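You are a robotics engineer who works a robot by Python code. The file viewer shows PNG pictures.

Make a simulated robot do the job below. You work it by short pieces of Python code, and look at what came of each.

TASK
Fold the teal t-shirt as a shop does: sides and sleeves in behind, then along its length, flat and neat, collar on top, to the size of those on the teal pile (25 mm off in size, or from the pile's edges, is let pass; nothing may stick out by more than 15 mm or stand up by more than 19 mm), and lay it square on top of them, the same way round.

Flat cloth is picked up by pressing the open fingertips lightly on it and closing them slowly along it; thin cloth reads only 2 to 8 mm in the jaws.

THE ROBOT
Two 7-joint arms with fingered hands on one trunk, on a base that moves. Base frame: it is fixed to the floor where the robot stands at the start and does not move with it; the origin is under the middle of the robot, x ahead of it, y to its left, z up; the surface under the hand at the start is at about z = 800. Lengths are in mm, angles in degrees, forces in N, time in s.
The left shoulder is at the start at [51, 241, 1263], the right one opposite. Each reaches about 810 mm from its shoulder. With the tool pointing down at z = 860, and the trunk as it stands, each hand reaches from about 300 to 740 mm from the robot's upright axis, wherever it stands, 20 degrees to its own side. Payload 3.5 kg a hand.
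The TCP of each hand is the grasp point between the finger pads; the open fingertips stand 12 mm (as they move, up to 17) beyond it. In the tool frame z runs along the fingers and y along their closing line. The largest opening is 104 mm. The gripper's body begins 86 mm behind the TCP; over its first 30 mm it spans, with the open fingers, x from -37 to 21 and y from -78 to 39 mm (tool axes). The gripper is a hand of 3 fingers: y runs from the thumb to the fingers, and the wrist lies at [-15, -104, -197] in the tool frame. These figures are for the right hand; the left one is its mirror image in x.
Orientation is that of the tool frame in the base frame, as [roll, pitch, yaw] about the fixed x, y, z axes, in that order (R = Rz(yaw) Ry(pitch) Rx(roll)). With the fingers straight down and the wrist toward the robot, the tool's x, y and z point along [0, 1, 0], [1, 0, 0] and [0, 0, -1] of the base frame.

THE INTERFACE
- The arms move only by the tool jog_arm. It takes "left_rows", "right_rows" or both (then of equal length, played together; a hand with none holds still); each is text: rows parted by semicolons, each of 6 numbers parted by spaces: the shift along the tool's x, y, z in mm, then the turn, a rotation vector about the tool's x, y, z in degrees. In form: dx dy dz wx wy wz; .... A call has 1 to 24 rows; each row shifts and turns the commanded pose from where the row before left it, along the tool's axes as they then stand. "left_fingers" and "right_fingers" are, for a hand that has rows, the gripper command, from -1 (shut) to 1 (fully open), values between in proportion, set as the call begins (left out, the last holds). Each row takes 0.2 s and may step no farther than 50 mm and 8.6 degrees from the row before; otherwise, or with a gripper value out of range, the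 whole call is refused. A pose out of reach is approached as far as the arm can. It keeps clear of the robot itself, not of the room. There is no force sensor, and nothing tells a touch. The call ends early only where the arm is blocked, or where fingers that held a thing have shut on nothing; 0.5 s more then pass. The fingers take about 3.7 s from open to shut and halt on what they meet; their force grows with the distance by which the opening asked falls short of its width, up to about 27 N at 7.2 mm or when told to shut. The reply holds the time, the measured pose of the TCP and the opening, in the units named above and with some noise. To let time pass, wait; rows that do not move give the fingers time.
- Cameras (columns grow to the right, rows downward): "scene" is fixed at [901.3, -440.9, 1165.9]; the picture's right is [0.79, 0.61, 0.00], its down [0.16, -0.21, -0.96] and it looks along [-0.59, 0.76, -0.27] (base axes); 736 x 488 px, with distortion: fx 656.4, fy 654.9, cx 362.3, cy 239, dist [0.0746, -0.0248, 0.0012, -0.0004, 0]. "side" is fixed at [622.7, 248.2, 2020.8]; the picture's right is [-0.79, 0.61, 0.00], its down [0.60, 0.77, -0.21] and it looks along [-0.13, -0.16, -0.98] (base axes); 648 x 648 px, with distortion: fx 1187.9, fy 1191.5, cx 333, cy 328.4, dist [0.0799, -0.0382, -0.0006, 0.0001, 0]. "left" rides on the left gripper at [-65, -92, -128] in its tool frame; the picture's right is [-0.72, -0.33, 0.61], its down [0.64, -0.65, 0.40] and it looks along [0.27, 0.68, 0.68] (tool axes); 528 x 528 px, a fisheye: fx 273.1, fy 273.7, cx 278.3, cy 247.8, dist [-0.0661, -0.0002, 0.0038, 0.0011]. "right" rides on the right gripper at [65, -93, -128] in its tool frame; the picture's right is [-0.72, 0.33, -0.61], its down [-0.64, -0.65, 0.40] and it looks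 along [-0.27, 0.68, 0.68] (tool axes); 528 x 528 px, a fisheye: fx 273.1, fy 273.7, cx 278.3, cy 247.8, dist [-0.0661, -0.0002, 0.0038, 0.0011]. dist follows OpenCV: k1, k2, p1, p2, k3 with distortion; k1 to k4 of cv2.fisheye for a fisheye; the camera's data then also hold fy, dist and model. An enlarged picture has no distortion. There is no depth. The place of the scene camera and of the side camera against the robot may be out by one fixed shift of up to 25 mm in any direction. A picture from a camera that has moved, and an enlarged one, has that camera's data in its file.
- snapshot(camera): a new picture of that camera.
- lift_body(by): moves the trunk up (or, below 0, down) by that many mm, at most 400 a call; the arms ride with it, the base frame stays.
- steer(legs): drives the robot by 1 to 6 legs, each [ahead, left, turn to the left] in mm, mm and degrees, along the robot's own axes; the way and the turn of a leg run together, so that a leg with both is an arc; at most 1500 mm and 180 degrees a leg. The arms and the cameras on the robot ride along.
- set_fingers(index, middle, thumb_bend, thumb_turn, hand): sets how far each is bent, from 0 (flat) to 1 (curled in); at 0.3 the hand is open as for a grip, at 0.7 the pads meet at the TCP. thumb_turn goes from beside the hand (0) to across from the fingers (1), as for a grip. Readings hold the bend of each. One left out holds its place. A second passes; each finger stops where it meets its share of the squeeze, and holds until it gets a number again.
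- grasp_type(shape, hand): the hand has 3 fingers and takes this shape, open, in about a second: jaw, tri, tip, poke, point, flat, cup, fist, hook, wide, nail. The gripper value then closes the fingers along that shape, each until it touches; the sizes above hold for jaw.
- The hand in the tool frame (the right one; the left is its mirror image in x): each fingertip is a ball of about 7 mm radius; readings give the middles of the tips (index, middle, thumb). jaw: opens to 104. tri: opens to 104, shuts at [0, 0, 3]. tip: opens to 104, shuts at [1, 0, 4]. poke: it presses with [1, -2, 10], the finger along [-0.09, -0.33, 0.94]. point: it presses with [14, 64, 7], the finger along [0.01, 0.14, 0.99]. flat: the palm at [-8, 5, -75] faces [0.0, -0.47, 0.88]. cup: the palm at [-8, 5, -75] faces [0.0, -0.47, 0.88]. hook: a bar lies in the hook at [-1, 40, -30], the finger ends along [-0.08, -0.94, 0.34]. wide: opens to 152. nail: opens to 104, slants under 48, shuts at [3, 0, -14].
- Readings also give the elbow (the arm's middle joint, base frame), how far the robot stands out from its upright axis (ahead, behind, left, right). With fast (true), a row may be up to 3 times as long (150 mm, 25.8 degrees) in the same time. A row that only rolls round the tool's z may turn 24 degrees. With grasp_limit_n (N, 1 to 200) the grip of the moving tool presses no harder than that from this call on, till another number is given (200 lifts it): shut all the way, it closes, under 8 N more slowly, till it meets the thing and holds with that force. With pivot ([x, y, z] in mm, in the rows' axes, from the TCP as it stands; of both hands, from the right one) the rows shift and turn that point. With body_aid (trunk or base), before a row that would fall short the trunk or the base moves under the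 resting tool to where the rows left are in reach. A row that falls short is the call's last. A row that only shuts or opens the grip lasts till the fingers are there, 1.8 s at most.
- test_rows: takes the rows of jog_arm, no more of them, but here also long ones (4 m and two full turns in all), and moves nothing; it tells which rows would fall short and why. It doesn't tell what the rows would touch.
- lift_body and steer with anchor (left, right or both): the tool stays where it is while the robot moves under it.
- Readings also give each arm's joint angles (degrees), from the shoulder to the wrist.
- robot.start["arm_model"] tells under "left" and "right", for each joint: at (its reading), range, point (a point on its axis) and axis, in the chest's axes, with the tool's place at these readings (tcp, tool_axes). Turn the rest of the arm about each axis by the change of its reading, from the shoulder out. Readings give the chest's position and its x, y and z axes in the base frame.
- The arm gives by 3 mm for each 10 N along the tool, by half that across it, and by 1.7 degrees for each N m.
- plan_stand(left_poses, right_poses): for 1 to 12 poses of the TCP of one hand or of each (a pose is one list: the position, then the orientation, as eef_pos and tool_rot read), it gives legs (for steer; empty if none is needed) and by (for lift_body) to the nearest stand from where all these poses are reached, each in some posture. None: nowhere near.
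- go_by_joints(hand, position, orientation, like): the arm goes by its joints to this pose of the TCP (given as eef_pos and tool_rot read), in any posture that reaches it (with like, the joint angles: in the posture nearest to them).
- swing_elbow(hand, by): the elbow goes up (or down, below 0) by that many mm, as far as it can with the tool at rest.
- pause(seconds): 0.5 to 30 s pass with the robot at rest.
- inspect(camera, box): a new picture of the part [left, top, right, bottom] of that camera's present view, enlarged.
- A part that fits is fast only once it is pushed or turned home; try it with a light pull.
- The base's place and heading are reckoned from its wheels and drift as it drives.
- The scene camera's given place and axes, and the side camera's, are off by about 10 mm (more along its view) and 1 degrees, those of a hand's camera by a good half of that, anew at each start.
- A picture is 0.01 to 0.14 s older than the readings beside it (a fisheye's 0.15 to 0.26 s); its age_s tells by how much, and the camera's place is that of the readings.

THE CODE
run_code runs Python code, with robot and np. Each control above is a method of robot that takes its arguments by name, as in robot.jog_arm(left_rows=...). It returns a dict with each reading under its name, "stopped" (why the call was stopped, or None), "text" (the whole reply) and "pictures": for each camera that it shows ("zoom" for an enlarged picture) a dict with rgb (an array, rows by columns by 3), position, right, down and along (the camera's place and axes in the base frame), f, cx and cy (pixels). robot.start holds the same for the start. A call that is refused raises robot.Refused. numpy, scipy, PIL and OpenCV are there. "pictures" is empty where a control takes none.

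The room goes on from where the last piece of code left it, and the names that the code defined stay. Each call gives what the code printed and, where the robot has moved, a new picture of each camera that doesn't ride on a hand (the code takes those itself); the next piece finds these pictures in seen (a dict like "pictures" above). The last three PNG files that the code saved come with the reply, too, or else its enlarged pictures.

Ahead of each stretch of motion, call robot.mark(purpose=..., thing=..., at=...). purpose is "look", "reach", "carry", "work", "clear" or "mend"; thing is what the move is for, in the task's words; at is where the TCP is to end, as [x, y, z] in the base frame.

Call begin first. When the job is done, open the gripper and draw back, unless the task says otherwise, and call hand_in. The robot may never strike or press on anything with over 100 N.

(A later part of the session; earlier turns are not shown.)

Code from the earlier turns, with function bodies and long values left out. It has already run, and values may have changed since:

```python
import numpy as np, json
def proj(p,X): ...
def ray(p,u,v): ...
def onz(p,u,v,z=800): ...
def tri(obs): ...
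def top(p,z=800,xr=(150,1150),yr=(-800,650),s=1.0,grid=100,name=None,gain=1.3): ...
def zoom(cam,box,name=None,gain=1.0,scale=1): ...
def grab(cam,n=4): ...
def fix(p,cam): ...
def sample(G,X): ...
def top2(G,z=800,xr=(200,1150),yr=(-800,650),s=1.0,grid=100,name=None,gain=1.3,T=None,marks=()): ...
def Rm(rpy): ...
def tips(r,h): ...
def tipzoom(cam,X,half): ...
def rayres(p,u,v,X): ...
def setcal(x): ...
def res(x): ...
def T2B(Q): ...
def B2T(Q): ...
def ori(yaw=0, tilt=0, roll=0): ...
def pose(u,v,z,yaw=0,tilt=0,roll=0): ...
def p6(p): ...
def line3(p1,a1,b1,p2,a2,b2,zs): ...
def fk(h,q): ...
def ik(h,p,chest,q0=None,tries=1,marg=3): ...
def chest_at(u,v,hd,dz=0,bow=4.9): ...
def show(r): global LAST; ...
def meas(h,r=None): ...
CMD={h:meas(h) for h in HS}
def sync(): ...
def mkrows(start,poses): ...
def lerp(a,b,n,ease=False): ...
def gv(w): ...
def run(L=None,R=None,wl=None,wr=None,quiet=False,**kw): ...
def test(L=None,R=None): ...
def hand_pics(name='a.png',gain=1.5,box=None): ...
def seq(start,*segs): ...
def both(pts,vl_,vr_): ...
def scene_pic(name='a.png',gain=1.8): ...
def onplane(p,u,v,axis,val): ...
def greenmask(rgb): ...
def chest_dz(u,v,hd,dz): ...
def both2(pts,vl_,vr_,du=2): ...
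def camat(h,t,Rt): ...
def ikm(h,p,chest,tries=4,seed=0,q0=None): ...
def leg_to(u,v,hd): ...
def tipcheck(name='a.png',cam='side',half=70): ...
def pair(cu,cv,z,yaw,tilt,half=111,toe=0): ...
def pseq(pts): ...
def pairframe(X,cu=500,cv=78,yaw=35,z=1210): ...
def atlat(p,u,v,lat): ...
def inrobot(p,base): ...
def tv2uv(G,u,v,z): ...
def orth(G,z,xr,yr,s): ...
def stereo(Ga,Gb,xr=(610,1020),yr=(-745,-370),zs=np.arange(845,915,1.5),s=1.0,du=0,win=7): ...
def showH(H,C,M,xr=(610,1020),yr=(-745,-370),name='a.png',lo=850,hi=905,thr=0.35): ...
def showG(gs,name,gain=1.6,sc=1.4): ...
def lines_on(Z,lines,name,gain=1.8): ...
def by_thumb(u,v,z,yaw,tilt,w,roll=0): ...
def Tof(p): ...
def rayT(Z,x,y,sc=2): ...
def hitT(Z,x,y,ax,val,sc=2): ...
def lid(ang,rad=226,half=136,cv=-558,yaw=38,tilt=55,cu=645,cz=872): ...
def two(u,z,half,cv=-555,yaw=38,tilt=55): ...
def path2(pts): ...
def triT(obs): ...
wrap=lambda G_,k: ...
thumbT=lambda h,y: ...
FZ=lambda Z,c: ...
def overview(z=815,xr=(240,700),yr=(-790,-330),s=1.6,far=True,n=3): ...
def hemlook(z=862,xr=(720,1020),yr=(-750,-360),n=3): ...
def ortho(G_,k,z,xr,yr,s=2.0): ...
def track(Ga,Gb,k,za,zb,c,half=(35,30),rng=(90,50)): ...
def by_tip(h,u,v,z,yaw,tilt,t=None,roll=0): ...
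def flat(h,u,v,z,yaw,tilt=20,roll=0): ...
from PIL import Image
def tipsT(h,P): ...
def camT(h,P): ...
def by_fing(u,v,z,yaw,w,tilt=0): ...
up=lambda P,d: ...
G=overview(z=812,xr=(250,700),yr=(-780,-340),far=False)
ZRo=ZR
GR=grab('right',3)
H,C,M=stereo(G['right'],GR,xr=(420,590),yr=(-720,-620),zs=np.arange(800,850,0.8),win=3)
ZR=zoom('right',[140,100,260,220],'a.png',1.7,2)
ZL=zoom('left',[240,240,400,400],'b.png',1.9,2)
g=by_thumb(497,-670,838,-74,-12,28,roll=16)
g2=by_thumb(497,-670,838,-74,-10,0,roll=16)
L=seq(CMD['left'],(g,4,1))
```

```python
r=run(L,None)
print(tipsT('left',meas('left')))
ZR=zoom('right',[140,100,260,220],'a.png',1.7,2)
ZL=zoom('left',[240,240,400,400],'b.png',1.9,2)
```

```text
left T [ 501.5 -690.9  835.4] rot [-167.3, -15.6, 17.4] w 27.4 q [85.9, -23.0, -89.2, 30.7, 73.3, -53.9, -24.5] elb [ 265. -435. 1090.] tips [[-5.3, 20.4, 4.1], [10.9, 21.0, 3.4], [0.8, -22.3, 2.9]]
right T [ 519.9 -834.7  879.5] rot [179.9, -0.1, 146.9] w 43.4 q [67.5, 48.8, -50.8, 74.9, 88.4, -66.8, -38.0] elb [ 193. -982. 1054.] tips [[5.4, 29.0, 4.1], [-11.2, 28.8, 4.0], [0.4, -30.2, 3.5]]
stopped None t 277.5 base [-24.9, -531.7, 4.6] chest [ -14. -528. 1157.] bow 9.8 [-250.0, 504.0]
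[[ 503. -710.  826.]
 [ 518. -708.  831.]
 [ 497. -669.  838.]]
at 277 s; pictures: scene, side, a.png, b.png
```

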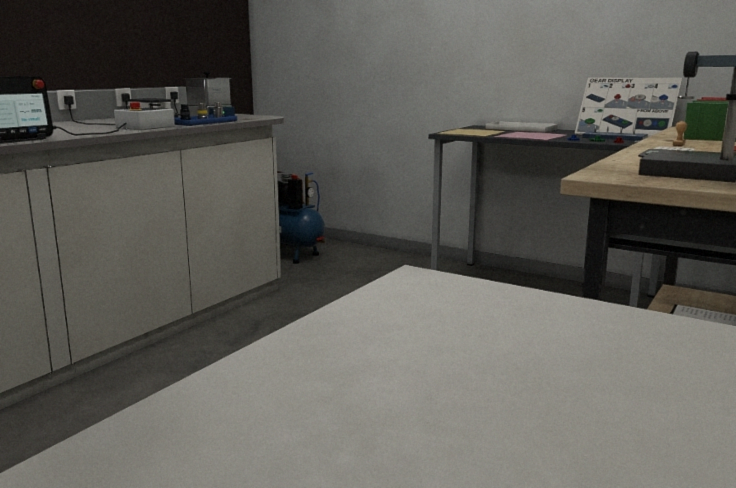

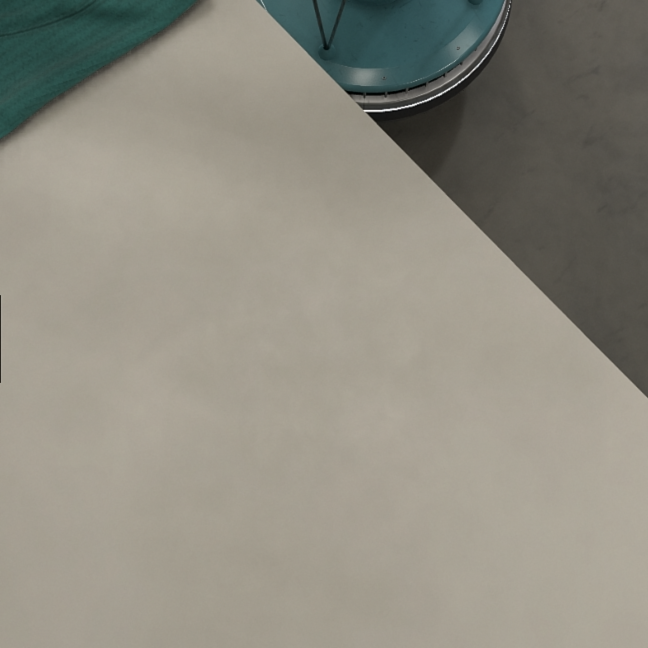

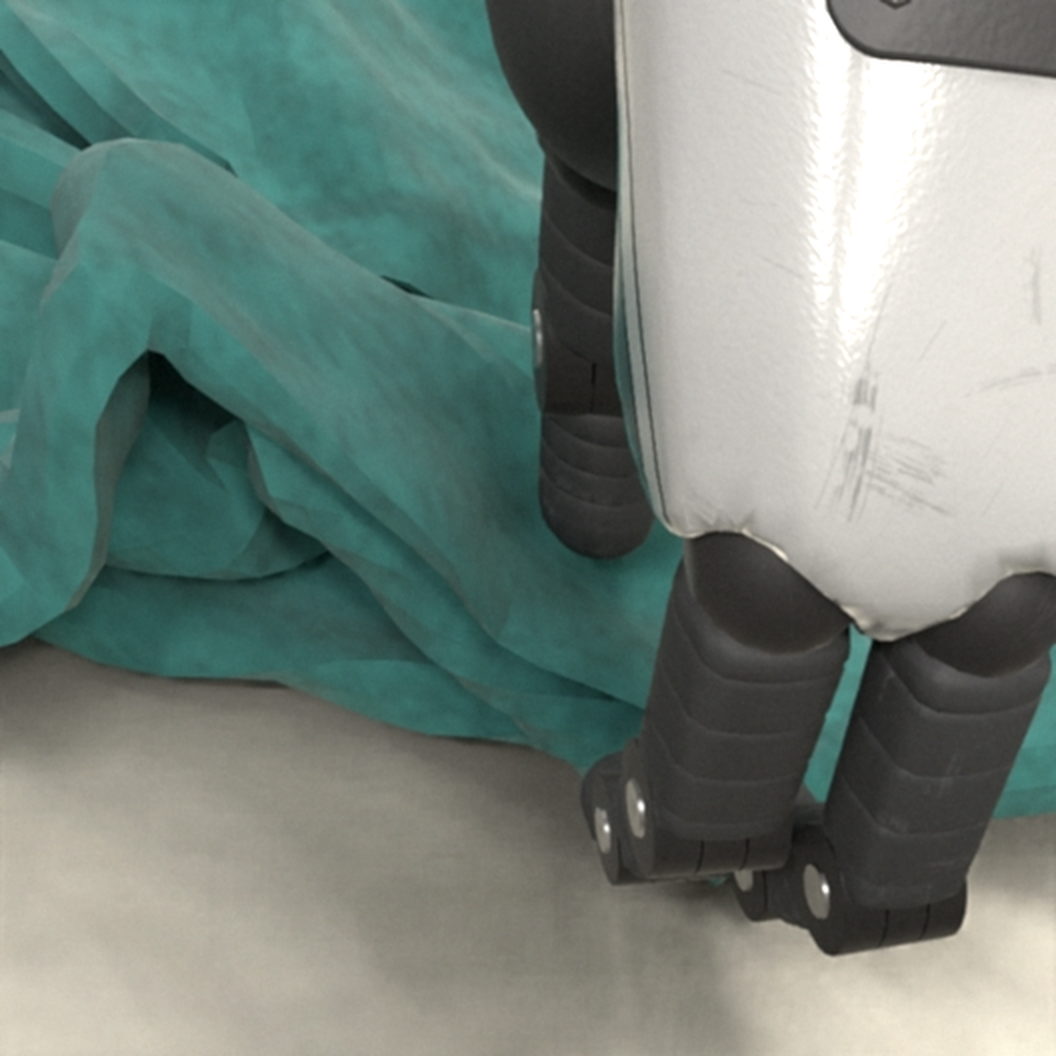

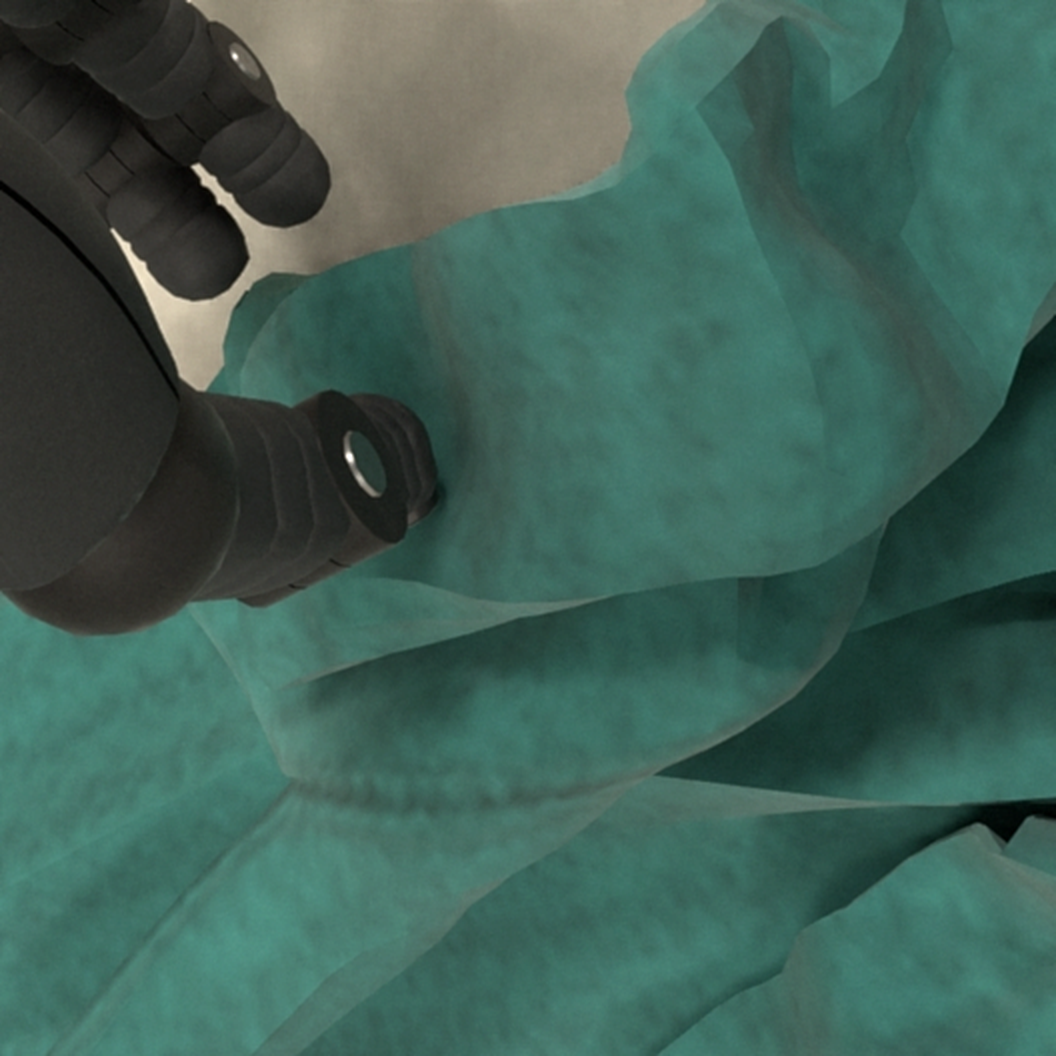

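```python
g2=(g[0]+T2B([-1,4,-1.0])-T2B([0,0,0]),g[1])
r=run(seq(g,(g2,4),(g2,2)),None,wl=0,quiet=True); print(r['left_fingertips'],B2T(r['left_eef_pos']).round(1))
r=run(seq(g2,(pose(497,-682,875,-74,-6,16),3,1)),None)
ZR=zoom('right',[110,50,290,230],'a.png',1.7,2)
ZL=zoom('left',[240,240,440,440],'b.png',1.9,2)
```

```text
[[-6.1, 2.9, 4.1], [11.0, -0.1, 4.4], [-0.4, -6.2, 4.7]] [ 501.1 -686.9  834.2]
left T [ 496.6 -681.6  874.1] rot [-173.7, -16.0, 19.0] w 0.0 q [88.7, -10.3, -88.0, 54.3, 69.1, -53.9, -11.9] elb [ 294. -372. 1099.] tips [[-6.2, 4.4, 4.1], [11.1, 3.2, 3.3], [0.6, -5.3, 2.8]]
right T [ 519.8 -835.1  879.3] rot [179.9, -0.1, 146.9] w 43.4 q [67.4, 48.8, -50.8, 74.9, 88.4, -66.8, -38.0] elb [ 193. -982. 1054.] tips [[5.4, 29.0, 4.1], [-11.2, 28.8, 4.0], [0.4, -30.2, 3.5]]
stopped None t 280.3 base [-24.9, -531.7, 4.6] chest [ -14. -528. 1157.] bow 9.8 [-250.0, 504.0]
at 281 s; pictures: scene, side, a.png, b.png
```

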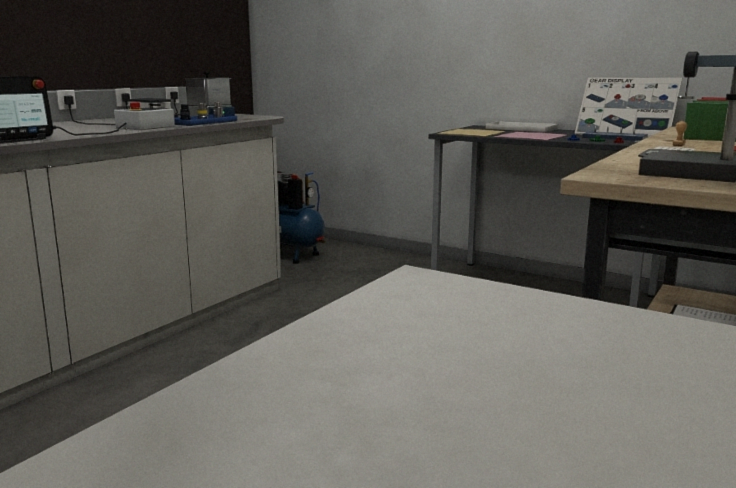

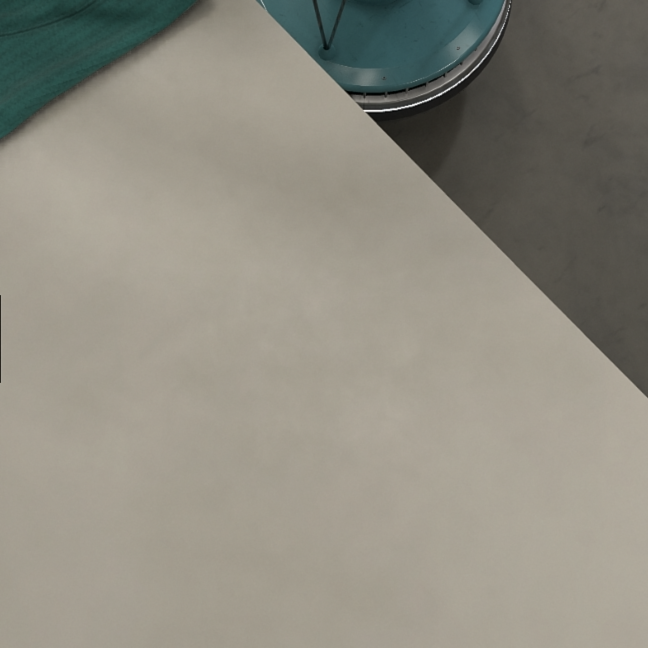

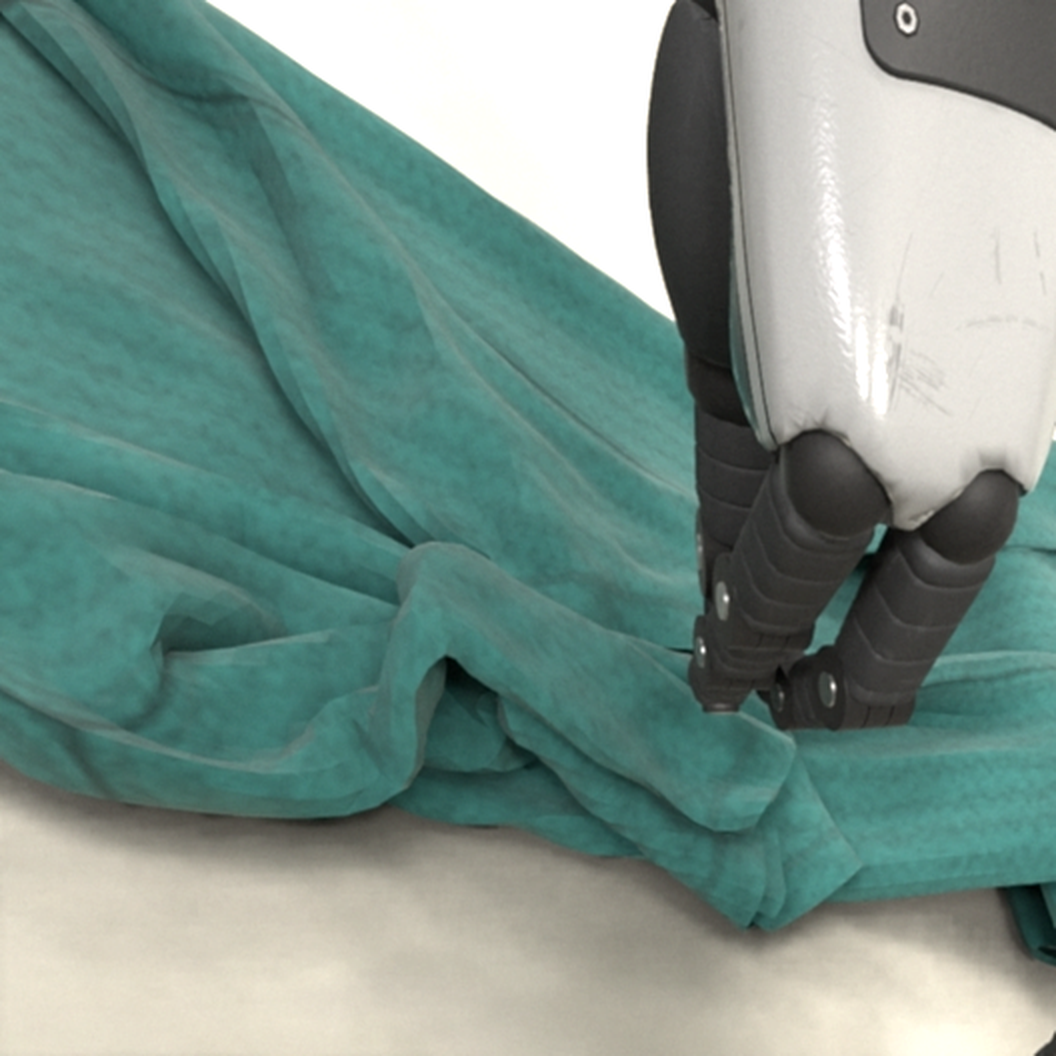

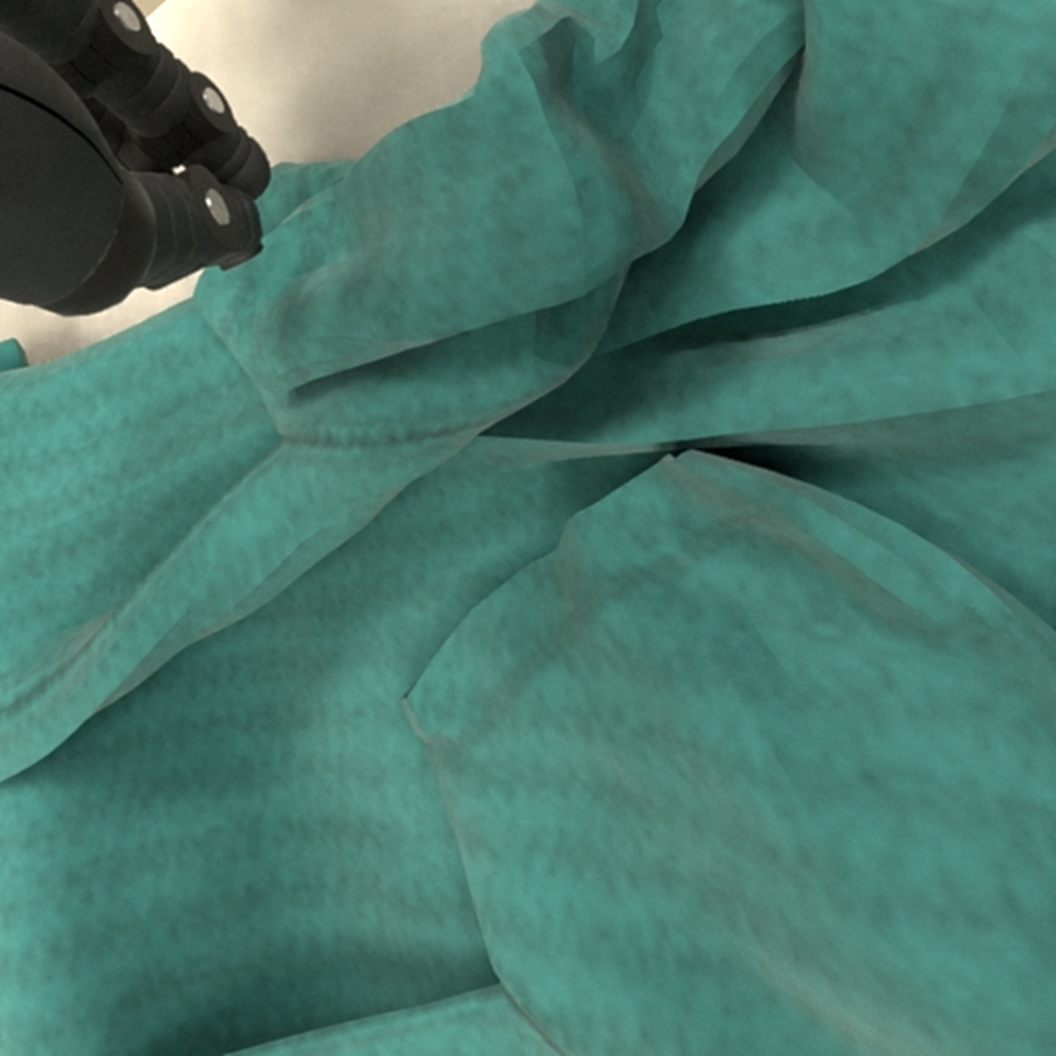

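```python
for n,a,b in [('inner far',(795,738),(290,390)),('low corner',(862,868),(195,295)),('edge kink',(640,785),(352,160)),('arch',(450,658),(482,60))]:
    print(n,triT([(ZR,*a,2),(ZL,*b,2)]))
for x,y,z in [(755,825,822),(720,830,822),(640,785,828),(560,740,835),(750,928,807)]: print((x,y),hitT(ZR,x,y,2,z))
def by_th(u,v,z,yaw,w,tilt=0,roll=0):
    p,Rr=pose(u,v,z,yaw,tilt,roll); return (p-Rr@np.array([0,-(w/2+7.5),3.0]),Rr)
a=by_th(500,-748,811,88,66,12); b=by_th(500,-748,811,88,30,14); c=by_th(500,-748,810.5,88,0,6)
for P in [a,b,c]: print(Tof(P))
test(None,seq(CMD['right'],(up(a,40),6),(a,3),(b,4),(c,4),(pose(480,-690,900,95,0),3),(pose(440,-560,930,105,0),4),(pose(428,-455,830,112,-5),4)))
```

```text
inner far (array([ 529., -653.,  831.]), [4.5, 4.5])
low corner (array([ 556., -684.,  822.]), [1.9, 1.9])
edge kink (array([ 485., -689.,  833.]), [0.6, 0.6])
arch (array([ 441., -687.,  849.]), [2.1, 2.1])
(755, 825) [ 522. -679.  822.]
(720, 830) [ 511. -685.  822.]
(640, 785) [ 486. -684.  828.]
(560, 740) [ 465. -686.  835.]
(750, 928) [ 525. -705.  807.]
[ 501.4 -709.   822.4]
[ 500.7 -726.9  819.4]
[ 500.2 -740.9  814.3]
Traceback (most recent call last):
  File "code167", line 8, in <module>
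    test(None,seq(CMD['right'],(up(a,40),6),(a,3),(b,4),(c,4),(pose(480,-690,900,95,0),3),(pose(440,-560,930,105,0),4),(pose(428,-455,830,112,-5),4)))
    ~~~~^^^^^^^^^^^^^^^^^^^^^^^^^^^^^^^^^^^^^^^^^^^^^^^^^^^^^^^^^^^^^^^^^^^^^^^^^^^^^^^^^^^^^^^^^^^^^^^^^^^^^^^^^^^^^^^^^^^^^^^^^^^^^^^^^^^^^^^^^^^^^^
  File "code13", line 41, in test
    print(robot.test_rows(**a)['text'])
          ~~~~~~~~~~~~~~~^^^^^
Refused: the rows must be a list of 1 to 24 entries
at 281 s; pictures: none, as the robot has not moved
```

```python
a=by_th(500,-748,809.5,88,66,13); b=by_th(500,-748,809.5,88,30,18); c=by_th(500,-748,809.5,88,0,10)
test(seq(CMD['left'],(pose(400,-470,935,-40,0),4))+[pose(400,-470,935,-40,0)]*19,seq(CMD['right'],(up(a,40),4),(a,2),(b,2),(c,2),(pose(480,-690,900,95,0),4),(pose(440,-560,930,105,0),4),(pose(428,-455,830,112,-5),5)))
```

```text
every row is in reach
left fingertips at the last pose, as now bent (base frame): [[441.0, -439.0, 931.0], [450.0, -424.0, 931.0], [437.0, -428.0, 932.0]]
right fingertips at the last pose, as now bent (base frame): [[447.0, -392.0, 823.0], [462.0, -385.0, 823.0], [479.0, -442.0, 830.0]]
at 281 s; pictures: scene, side
```

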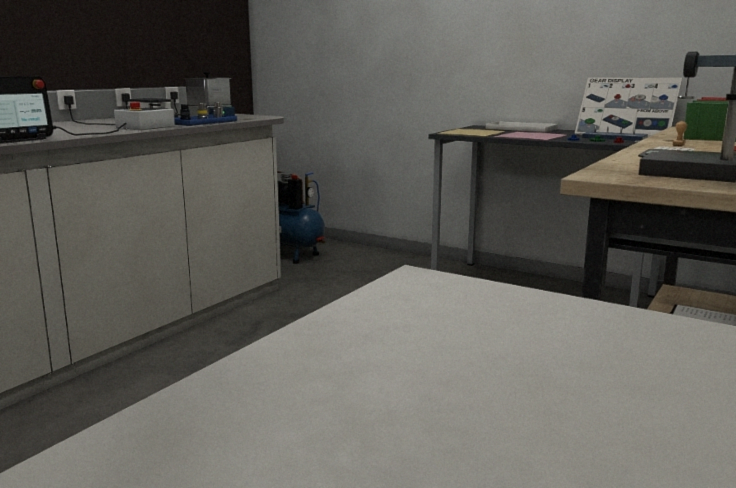

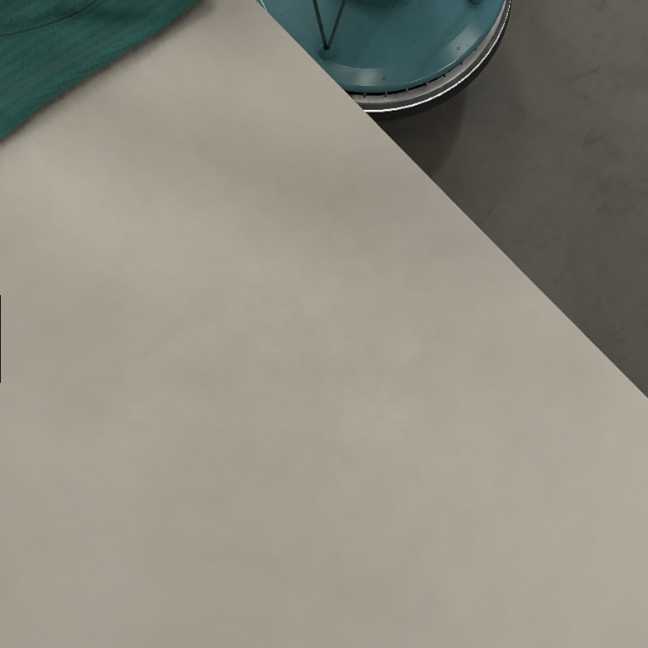

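```python
robot.mark(purpose='mend',thing='teal t-shirt (right sleeve cuff)',at=[float(x) for x in c[0]])
L=seq(CMD['left'],(pose(470,-600,905,-62,0,8),3),(pose(355,-365,925,-35,4),8,1))+[pose(355,-365,925,-35,4)]
R=seq(CMD['right'],(pose(512,-800,880,66,4),3),(up(a,42),6),(a,3,1))
r=run(L,R,wl=40,wr=66)
print(tipsT('right',meas('right')))
ZR=zoom('right',[150,200,370,420],'a.png',1.7,2)
```

```text
left T [ 354.7 -363.7  926. ] rot [176.2, -0.2, 60.0] w 40.6 q [80.7, 65.0, -77.9, 138.2, 53.5, -61.0, 44.1] elb [ 156.  -27. 1109.] tips [[-5.1, 26.8, 3.9], [10.7, 26.9, 3.5], [0.0, -27.8, 2.3]]
right T [ 501.1 -708.6  821.2] rot [167.1, -0.3, -176.5] w 63.4 q [64.5, 29.3, -48.0, 55.1, 101.6, -77.8, -80.0] elb [ 237. -900. 1011.] tips [[5.9, 39.5, 4.0], [-11.0, 39.6, 3.2], [-0.2, -40.6, 3.3]]
stopped None t 284.0 base [-24.8, -531.7, 4.6] chest [ -14. -528. 1157.] bow 9.8 [-250.0, 504.0]
[[ 496. -669.  826.]
 [ 513. -670.  827.]
 [ 500. -747.  809.]]
at 284 s; pictures: scene, side, a.png
```

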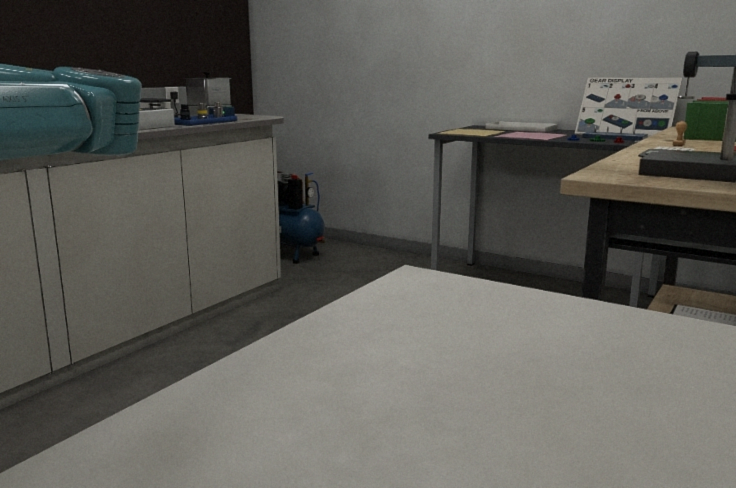

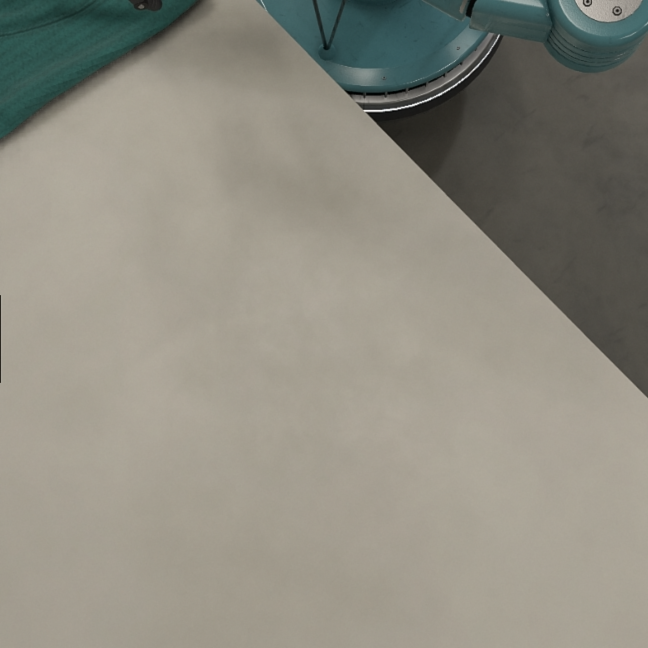

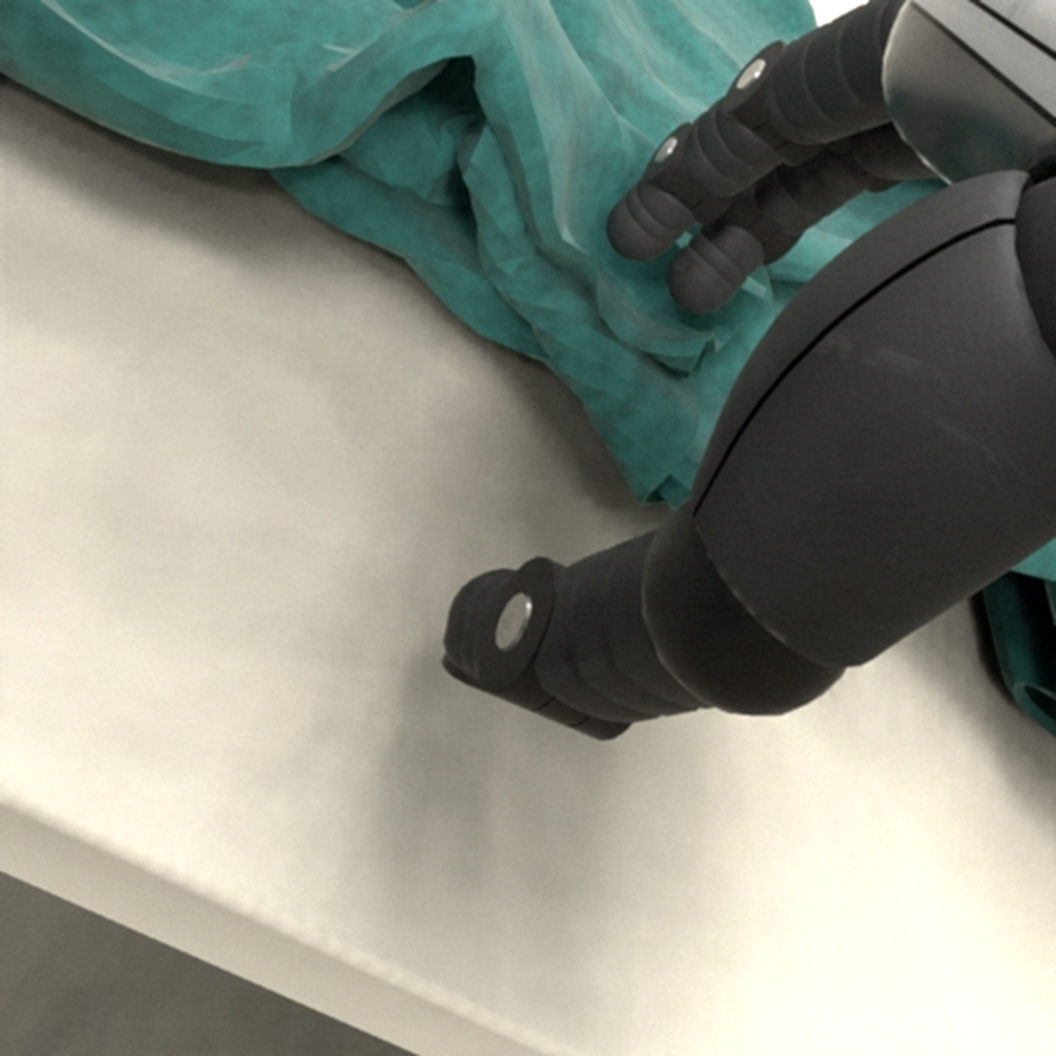

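```python
b=by_th(500,-748,810,88,28,15)
r=run(None,seq(a,(b,7)),wr=29)
print(tipsT('right',meas('right')))
ZR=zoom('right',[150,200,370,420],'a.png',1.7,2)
```

```text
left T [ 354.9 -363.9  925.9] rot [176.2, -0.3, 60.0] w 40.6 q [80.8, 64.9, -77.9, 138.1, 53.5, -61.1, 44.0] elb [ 157.  -27. 1109.] tips [[-5.1, 26.8, 3.9], [10.7, 26.9, 3.5], [0.0, -27.8, 2.3]]
right T [ 501.2 -727.8  818.1] rot [165.1, -0.1, -176.6] w 31.2 q [64.0, 30.1, -46.0, 51.6, 103.6, -79.7, -84.7] elb [ 235. -904. 1010.] tips [[5.5, 22.0, 4.1], [-11.1, 20.6, 3.6], [0.6, -23.0, 3.0]]
stopped None t 285.8 base [-24.9, -531.7, 4.6] chest [ -14. -528. 1157.] bow 9.8 [-250.0, 504.0]
[[ 496. -705.  820.]
 [ 513. -707.  820.]
 [ 500. -749.  809.]]
at 286 s; pictures: scene, side, a.png
```

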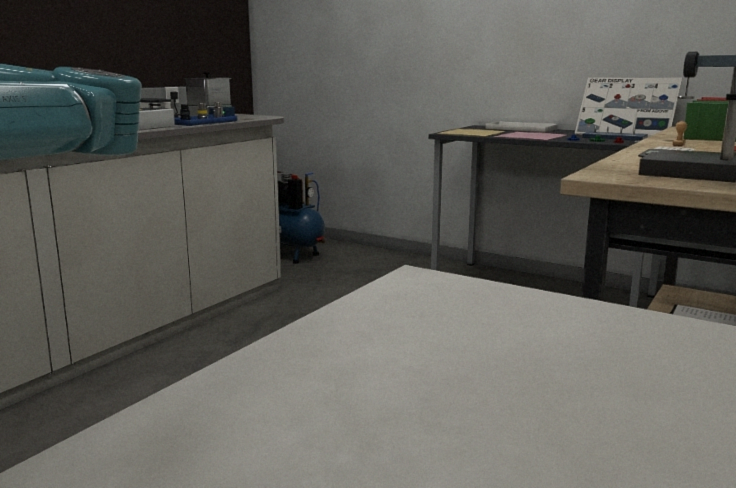

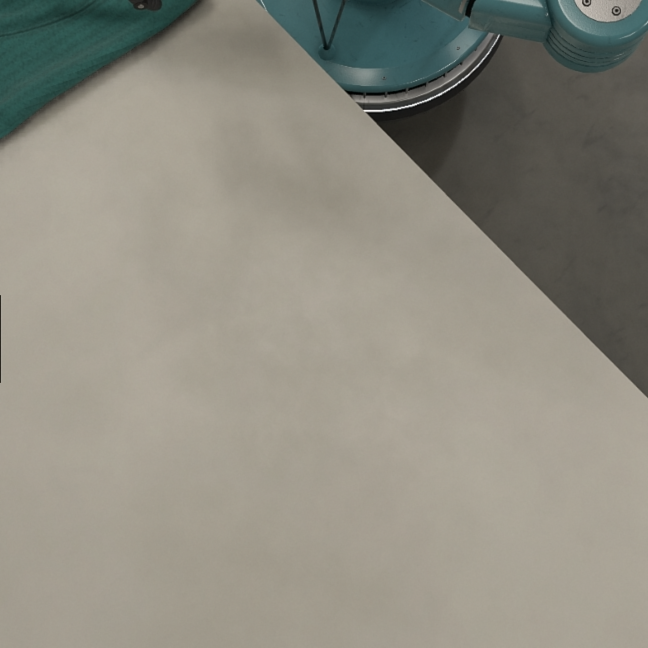

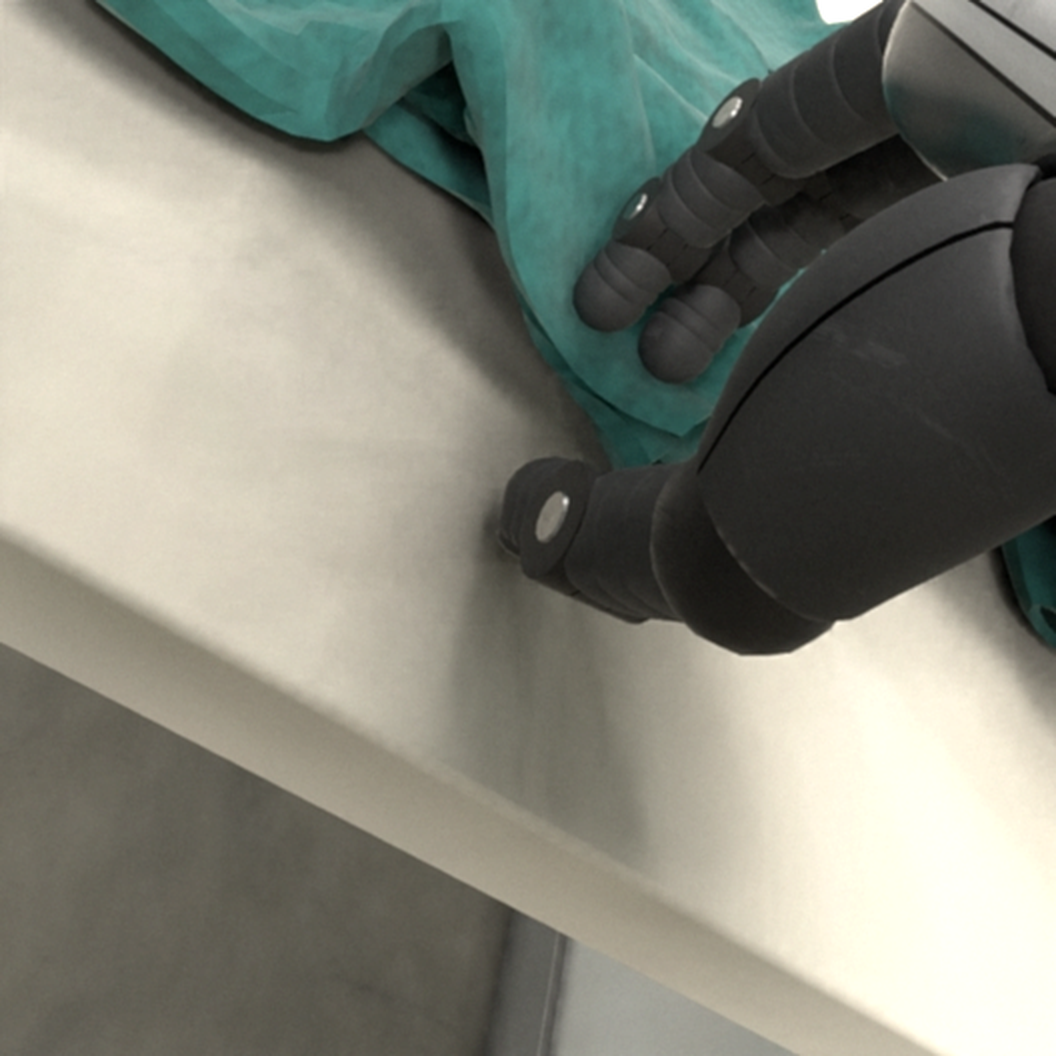

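```python
c=by_th(500,-745,809.8,88,0,18)
r=run(None,seq(b,(c,5),(c,2)),wr=0,quiet=True); print(r['right_fingertips'],tipsT('right',meas('right')))
r=run(None,seq(c,(pose(497,-728,860,90,12),3,1)))
ps=hand_pics('a.png',1.6)
ZR=zoom('right',[130,180,350,400],'b.png',1.7,2)
```

```text
[[5.7, 3.2, 3.8], [-11.1, 1.0, 4.8], [0.2, -8.1, 3.9]] [[ 495. -733.  814.]
 [ 512. -736.  812.]
 [ 500. -744.  810.]]
left T [ 354.8 -364.   926. ] rot [176.2, -0.3, 60.0] w 40.6 q [80.8, 64.9, -77.9, 138.1, 53.6, -61.1, 44.0] elb [ 157.  -27. 1109.] tips [[-5.1, 26.8, 3.9], [10.7, 26.9, 3.5], [0.0, -27.8, 2.3]]
right T [ 497.4 -728.1  859.4] rot [168.1, -0.1, -174.6] w 0.0 q [68.0, 33.1, -48.8, 58.8, 103.7, -81.9, -77.7] elb [ 237. -917. 1029.] tips [[7.3, 4.6, 4.6], [-10.7, 2.1, 3.9], [-0.1, -5.4, 4.6]]
stopped None t 288.9 base [-24.9, -531.7, 4.6] chest [ -14. -528. 1156.] bow 9.8 [-250.0, 504.0]
at 290 s; pictures: scene, side, a.png, b.png
```

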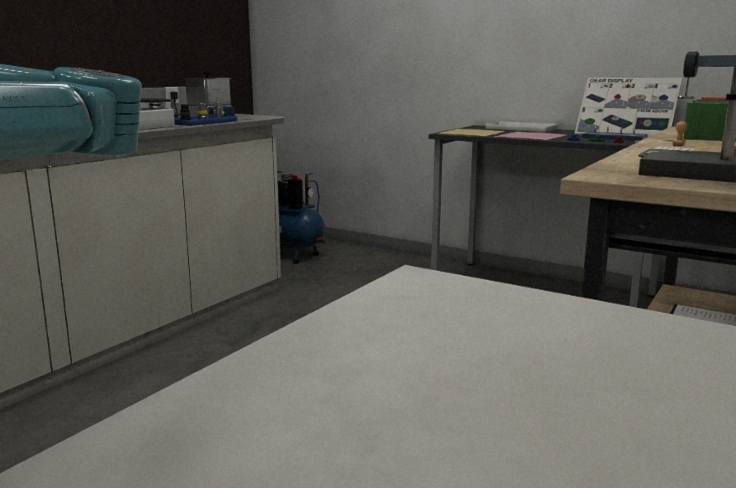

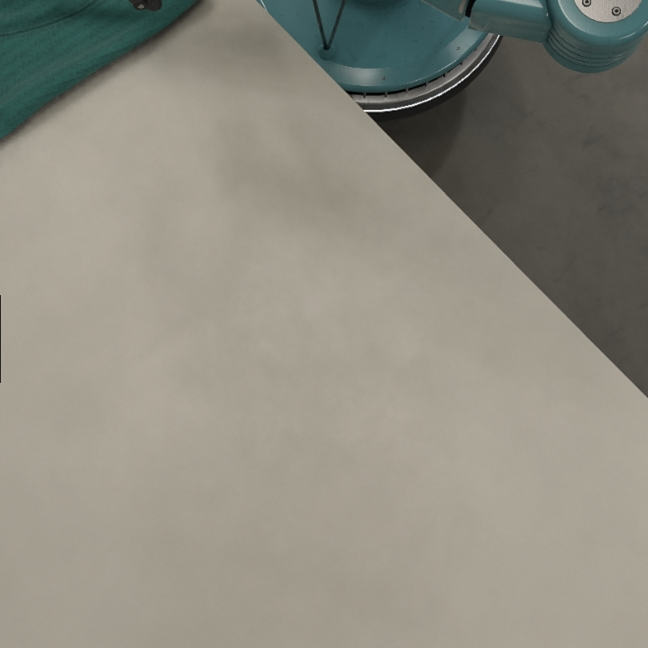

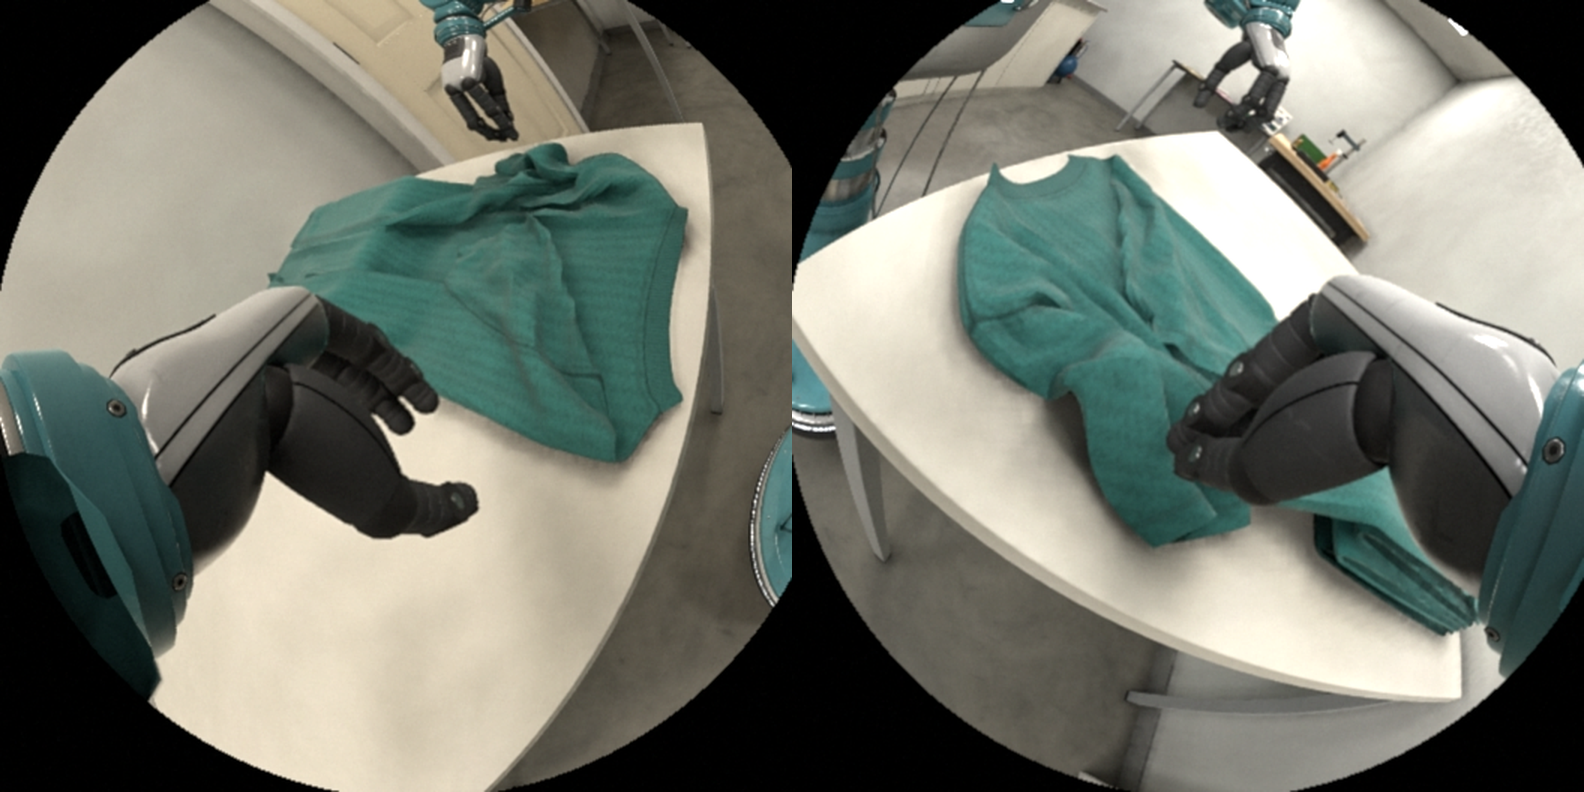

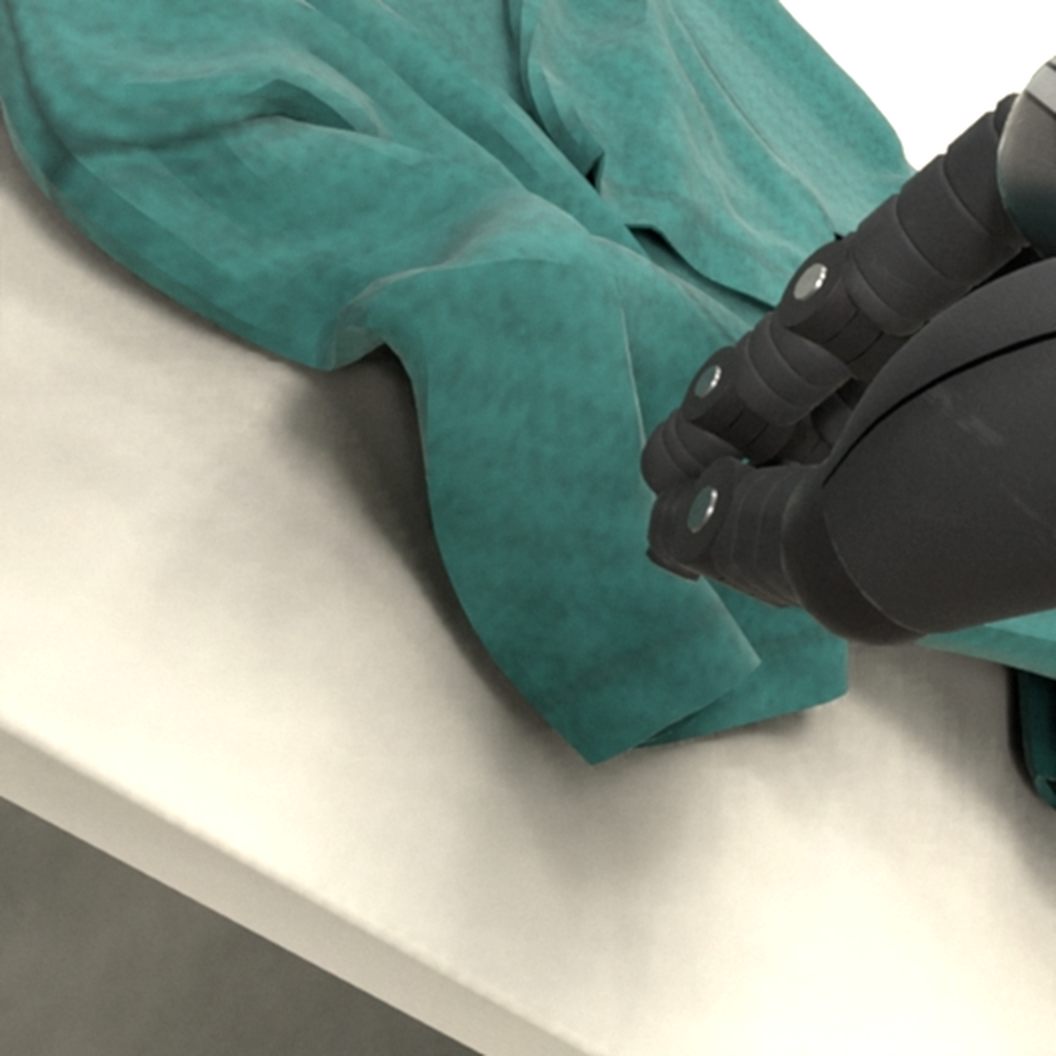

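```python
Z0=ZR
for x,y,z in [(593,765,805),(593,765,812),(470,620,815),(432,520,825),(415,390,835),(760,665,820),(635,748,804),(848,692,806)]: print((x,y,z),hitT(Z0,x,y,2,z))
pre=by_th(462,-768,832,60,40,30)
print(Tof(pre),camT('right',pre))
R=seq(CMD['right'],(pre,7,1))
test(None,R)
```

```text
(593, 765, 805) [ 518. -748.  805.]
(593, 765, 812) [ 514. -752.  812.]
(470, 620, 815) [ 481. -745.  815.]
(432, 520, 825) [ 464. -740.  825.]
(415, 390, 835) [ 448. -729.  835.]
(760, 665, 820) [ 539. -719.  820.]
(635, 748, 804) [ 526. -740.  804.]
(848, 692, 806) [ 577. -697.  806.]
[ 473.2 -748.7  848.3] [ 345. -841.  913.]
every row is in reach
right fingertips at the last pose, as now bent (base frame): [[534.0, -695.0, 846.0], [550.0, -704.0, 845.0], [538.0, -706.0, 843.0]]
at 292 s; pictures: scene, side
```

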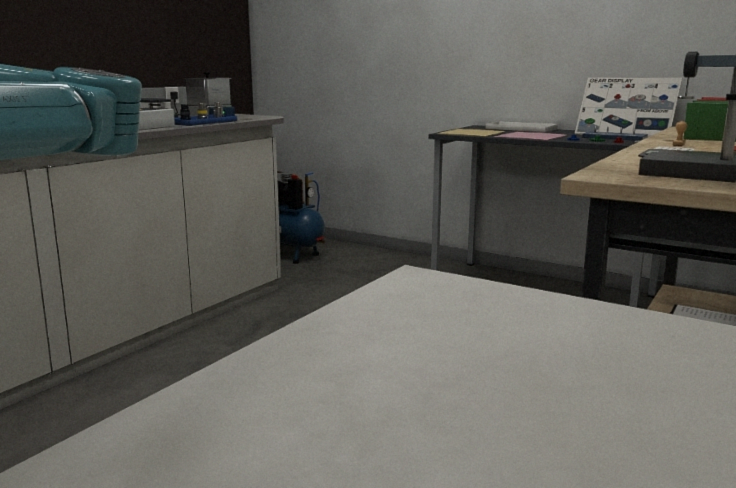

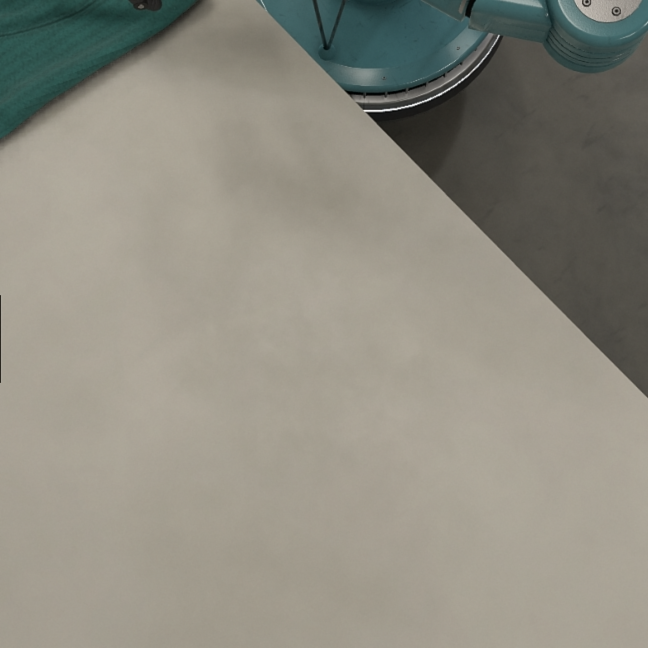

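```python
pre=by_th(470,-770,815,76,36,42)
print(Tof(pre),camT('right',pre))
R=seq(CMD['right'],(by_th(476,-768,845,82,20,28),3),(pre,4,1))
r=run(None,R,wr=36)
print(tipsT('right',meas('right')))
ZR=zoom('right',[150,200,350,400],'b.png',1.7,2)
```

```text
[ 474.1 -753.6  834.3] [ 374. -887.  868.]
left T [ 354.8 -364.   926. ] rot [176.2, -0.3, 60.0] w 40.6 q [80.8, 64.9, -77.9, 138.1, 53.6, -61.1, 44.0] elb [ 157.  -27. 1109.] tips [[-5.1, 26.8, 3.9], [10.7, 26.9, 3.5], [0.0, -27.8, 2.3]]
right T [ 473.9 -754.1  833.1] rot [137.9, 0.0, 171.3] w 36.2 q [44.3, 37.3, -28.5, 58.9, 126.0, -74.9, -94.1] elb [ 164. -942.  962.] tips [[5.3, 24.5, 3.7], [-10.8, 24.0, 4.0], [0.4, -26.0, 3.4]]
stopped None t 295.5 base [-24.9, -531.7, 4.6] chest [ -14. -528. 1156.] bow 9.8 [-250.0, 504.0]
[[ 474. -733.  847.]
 [ 489. -737.  846.]
 [ 469. -770.  813.]]
at 296 s; pictures: scene, side, b.png
```

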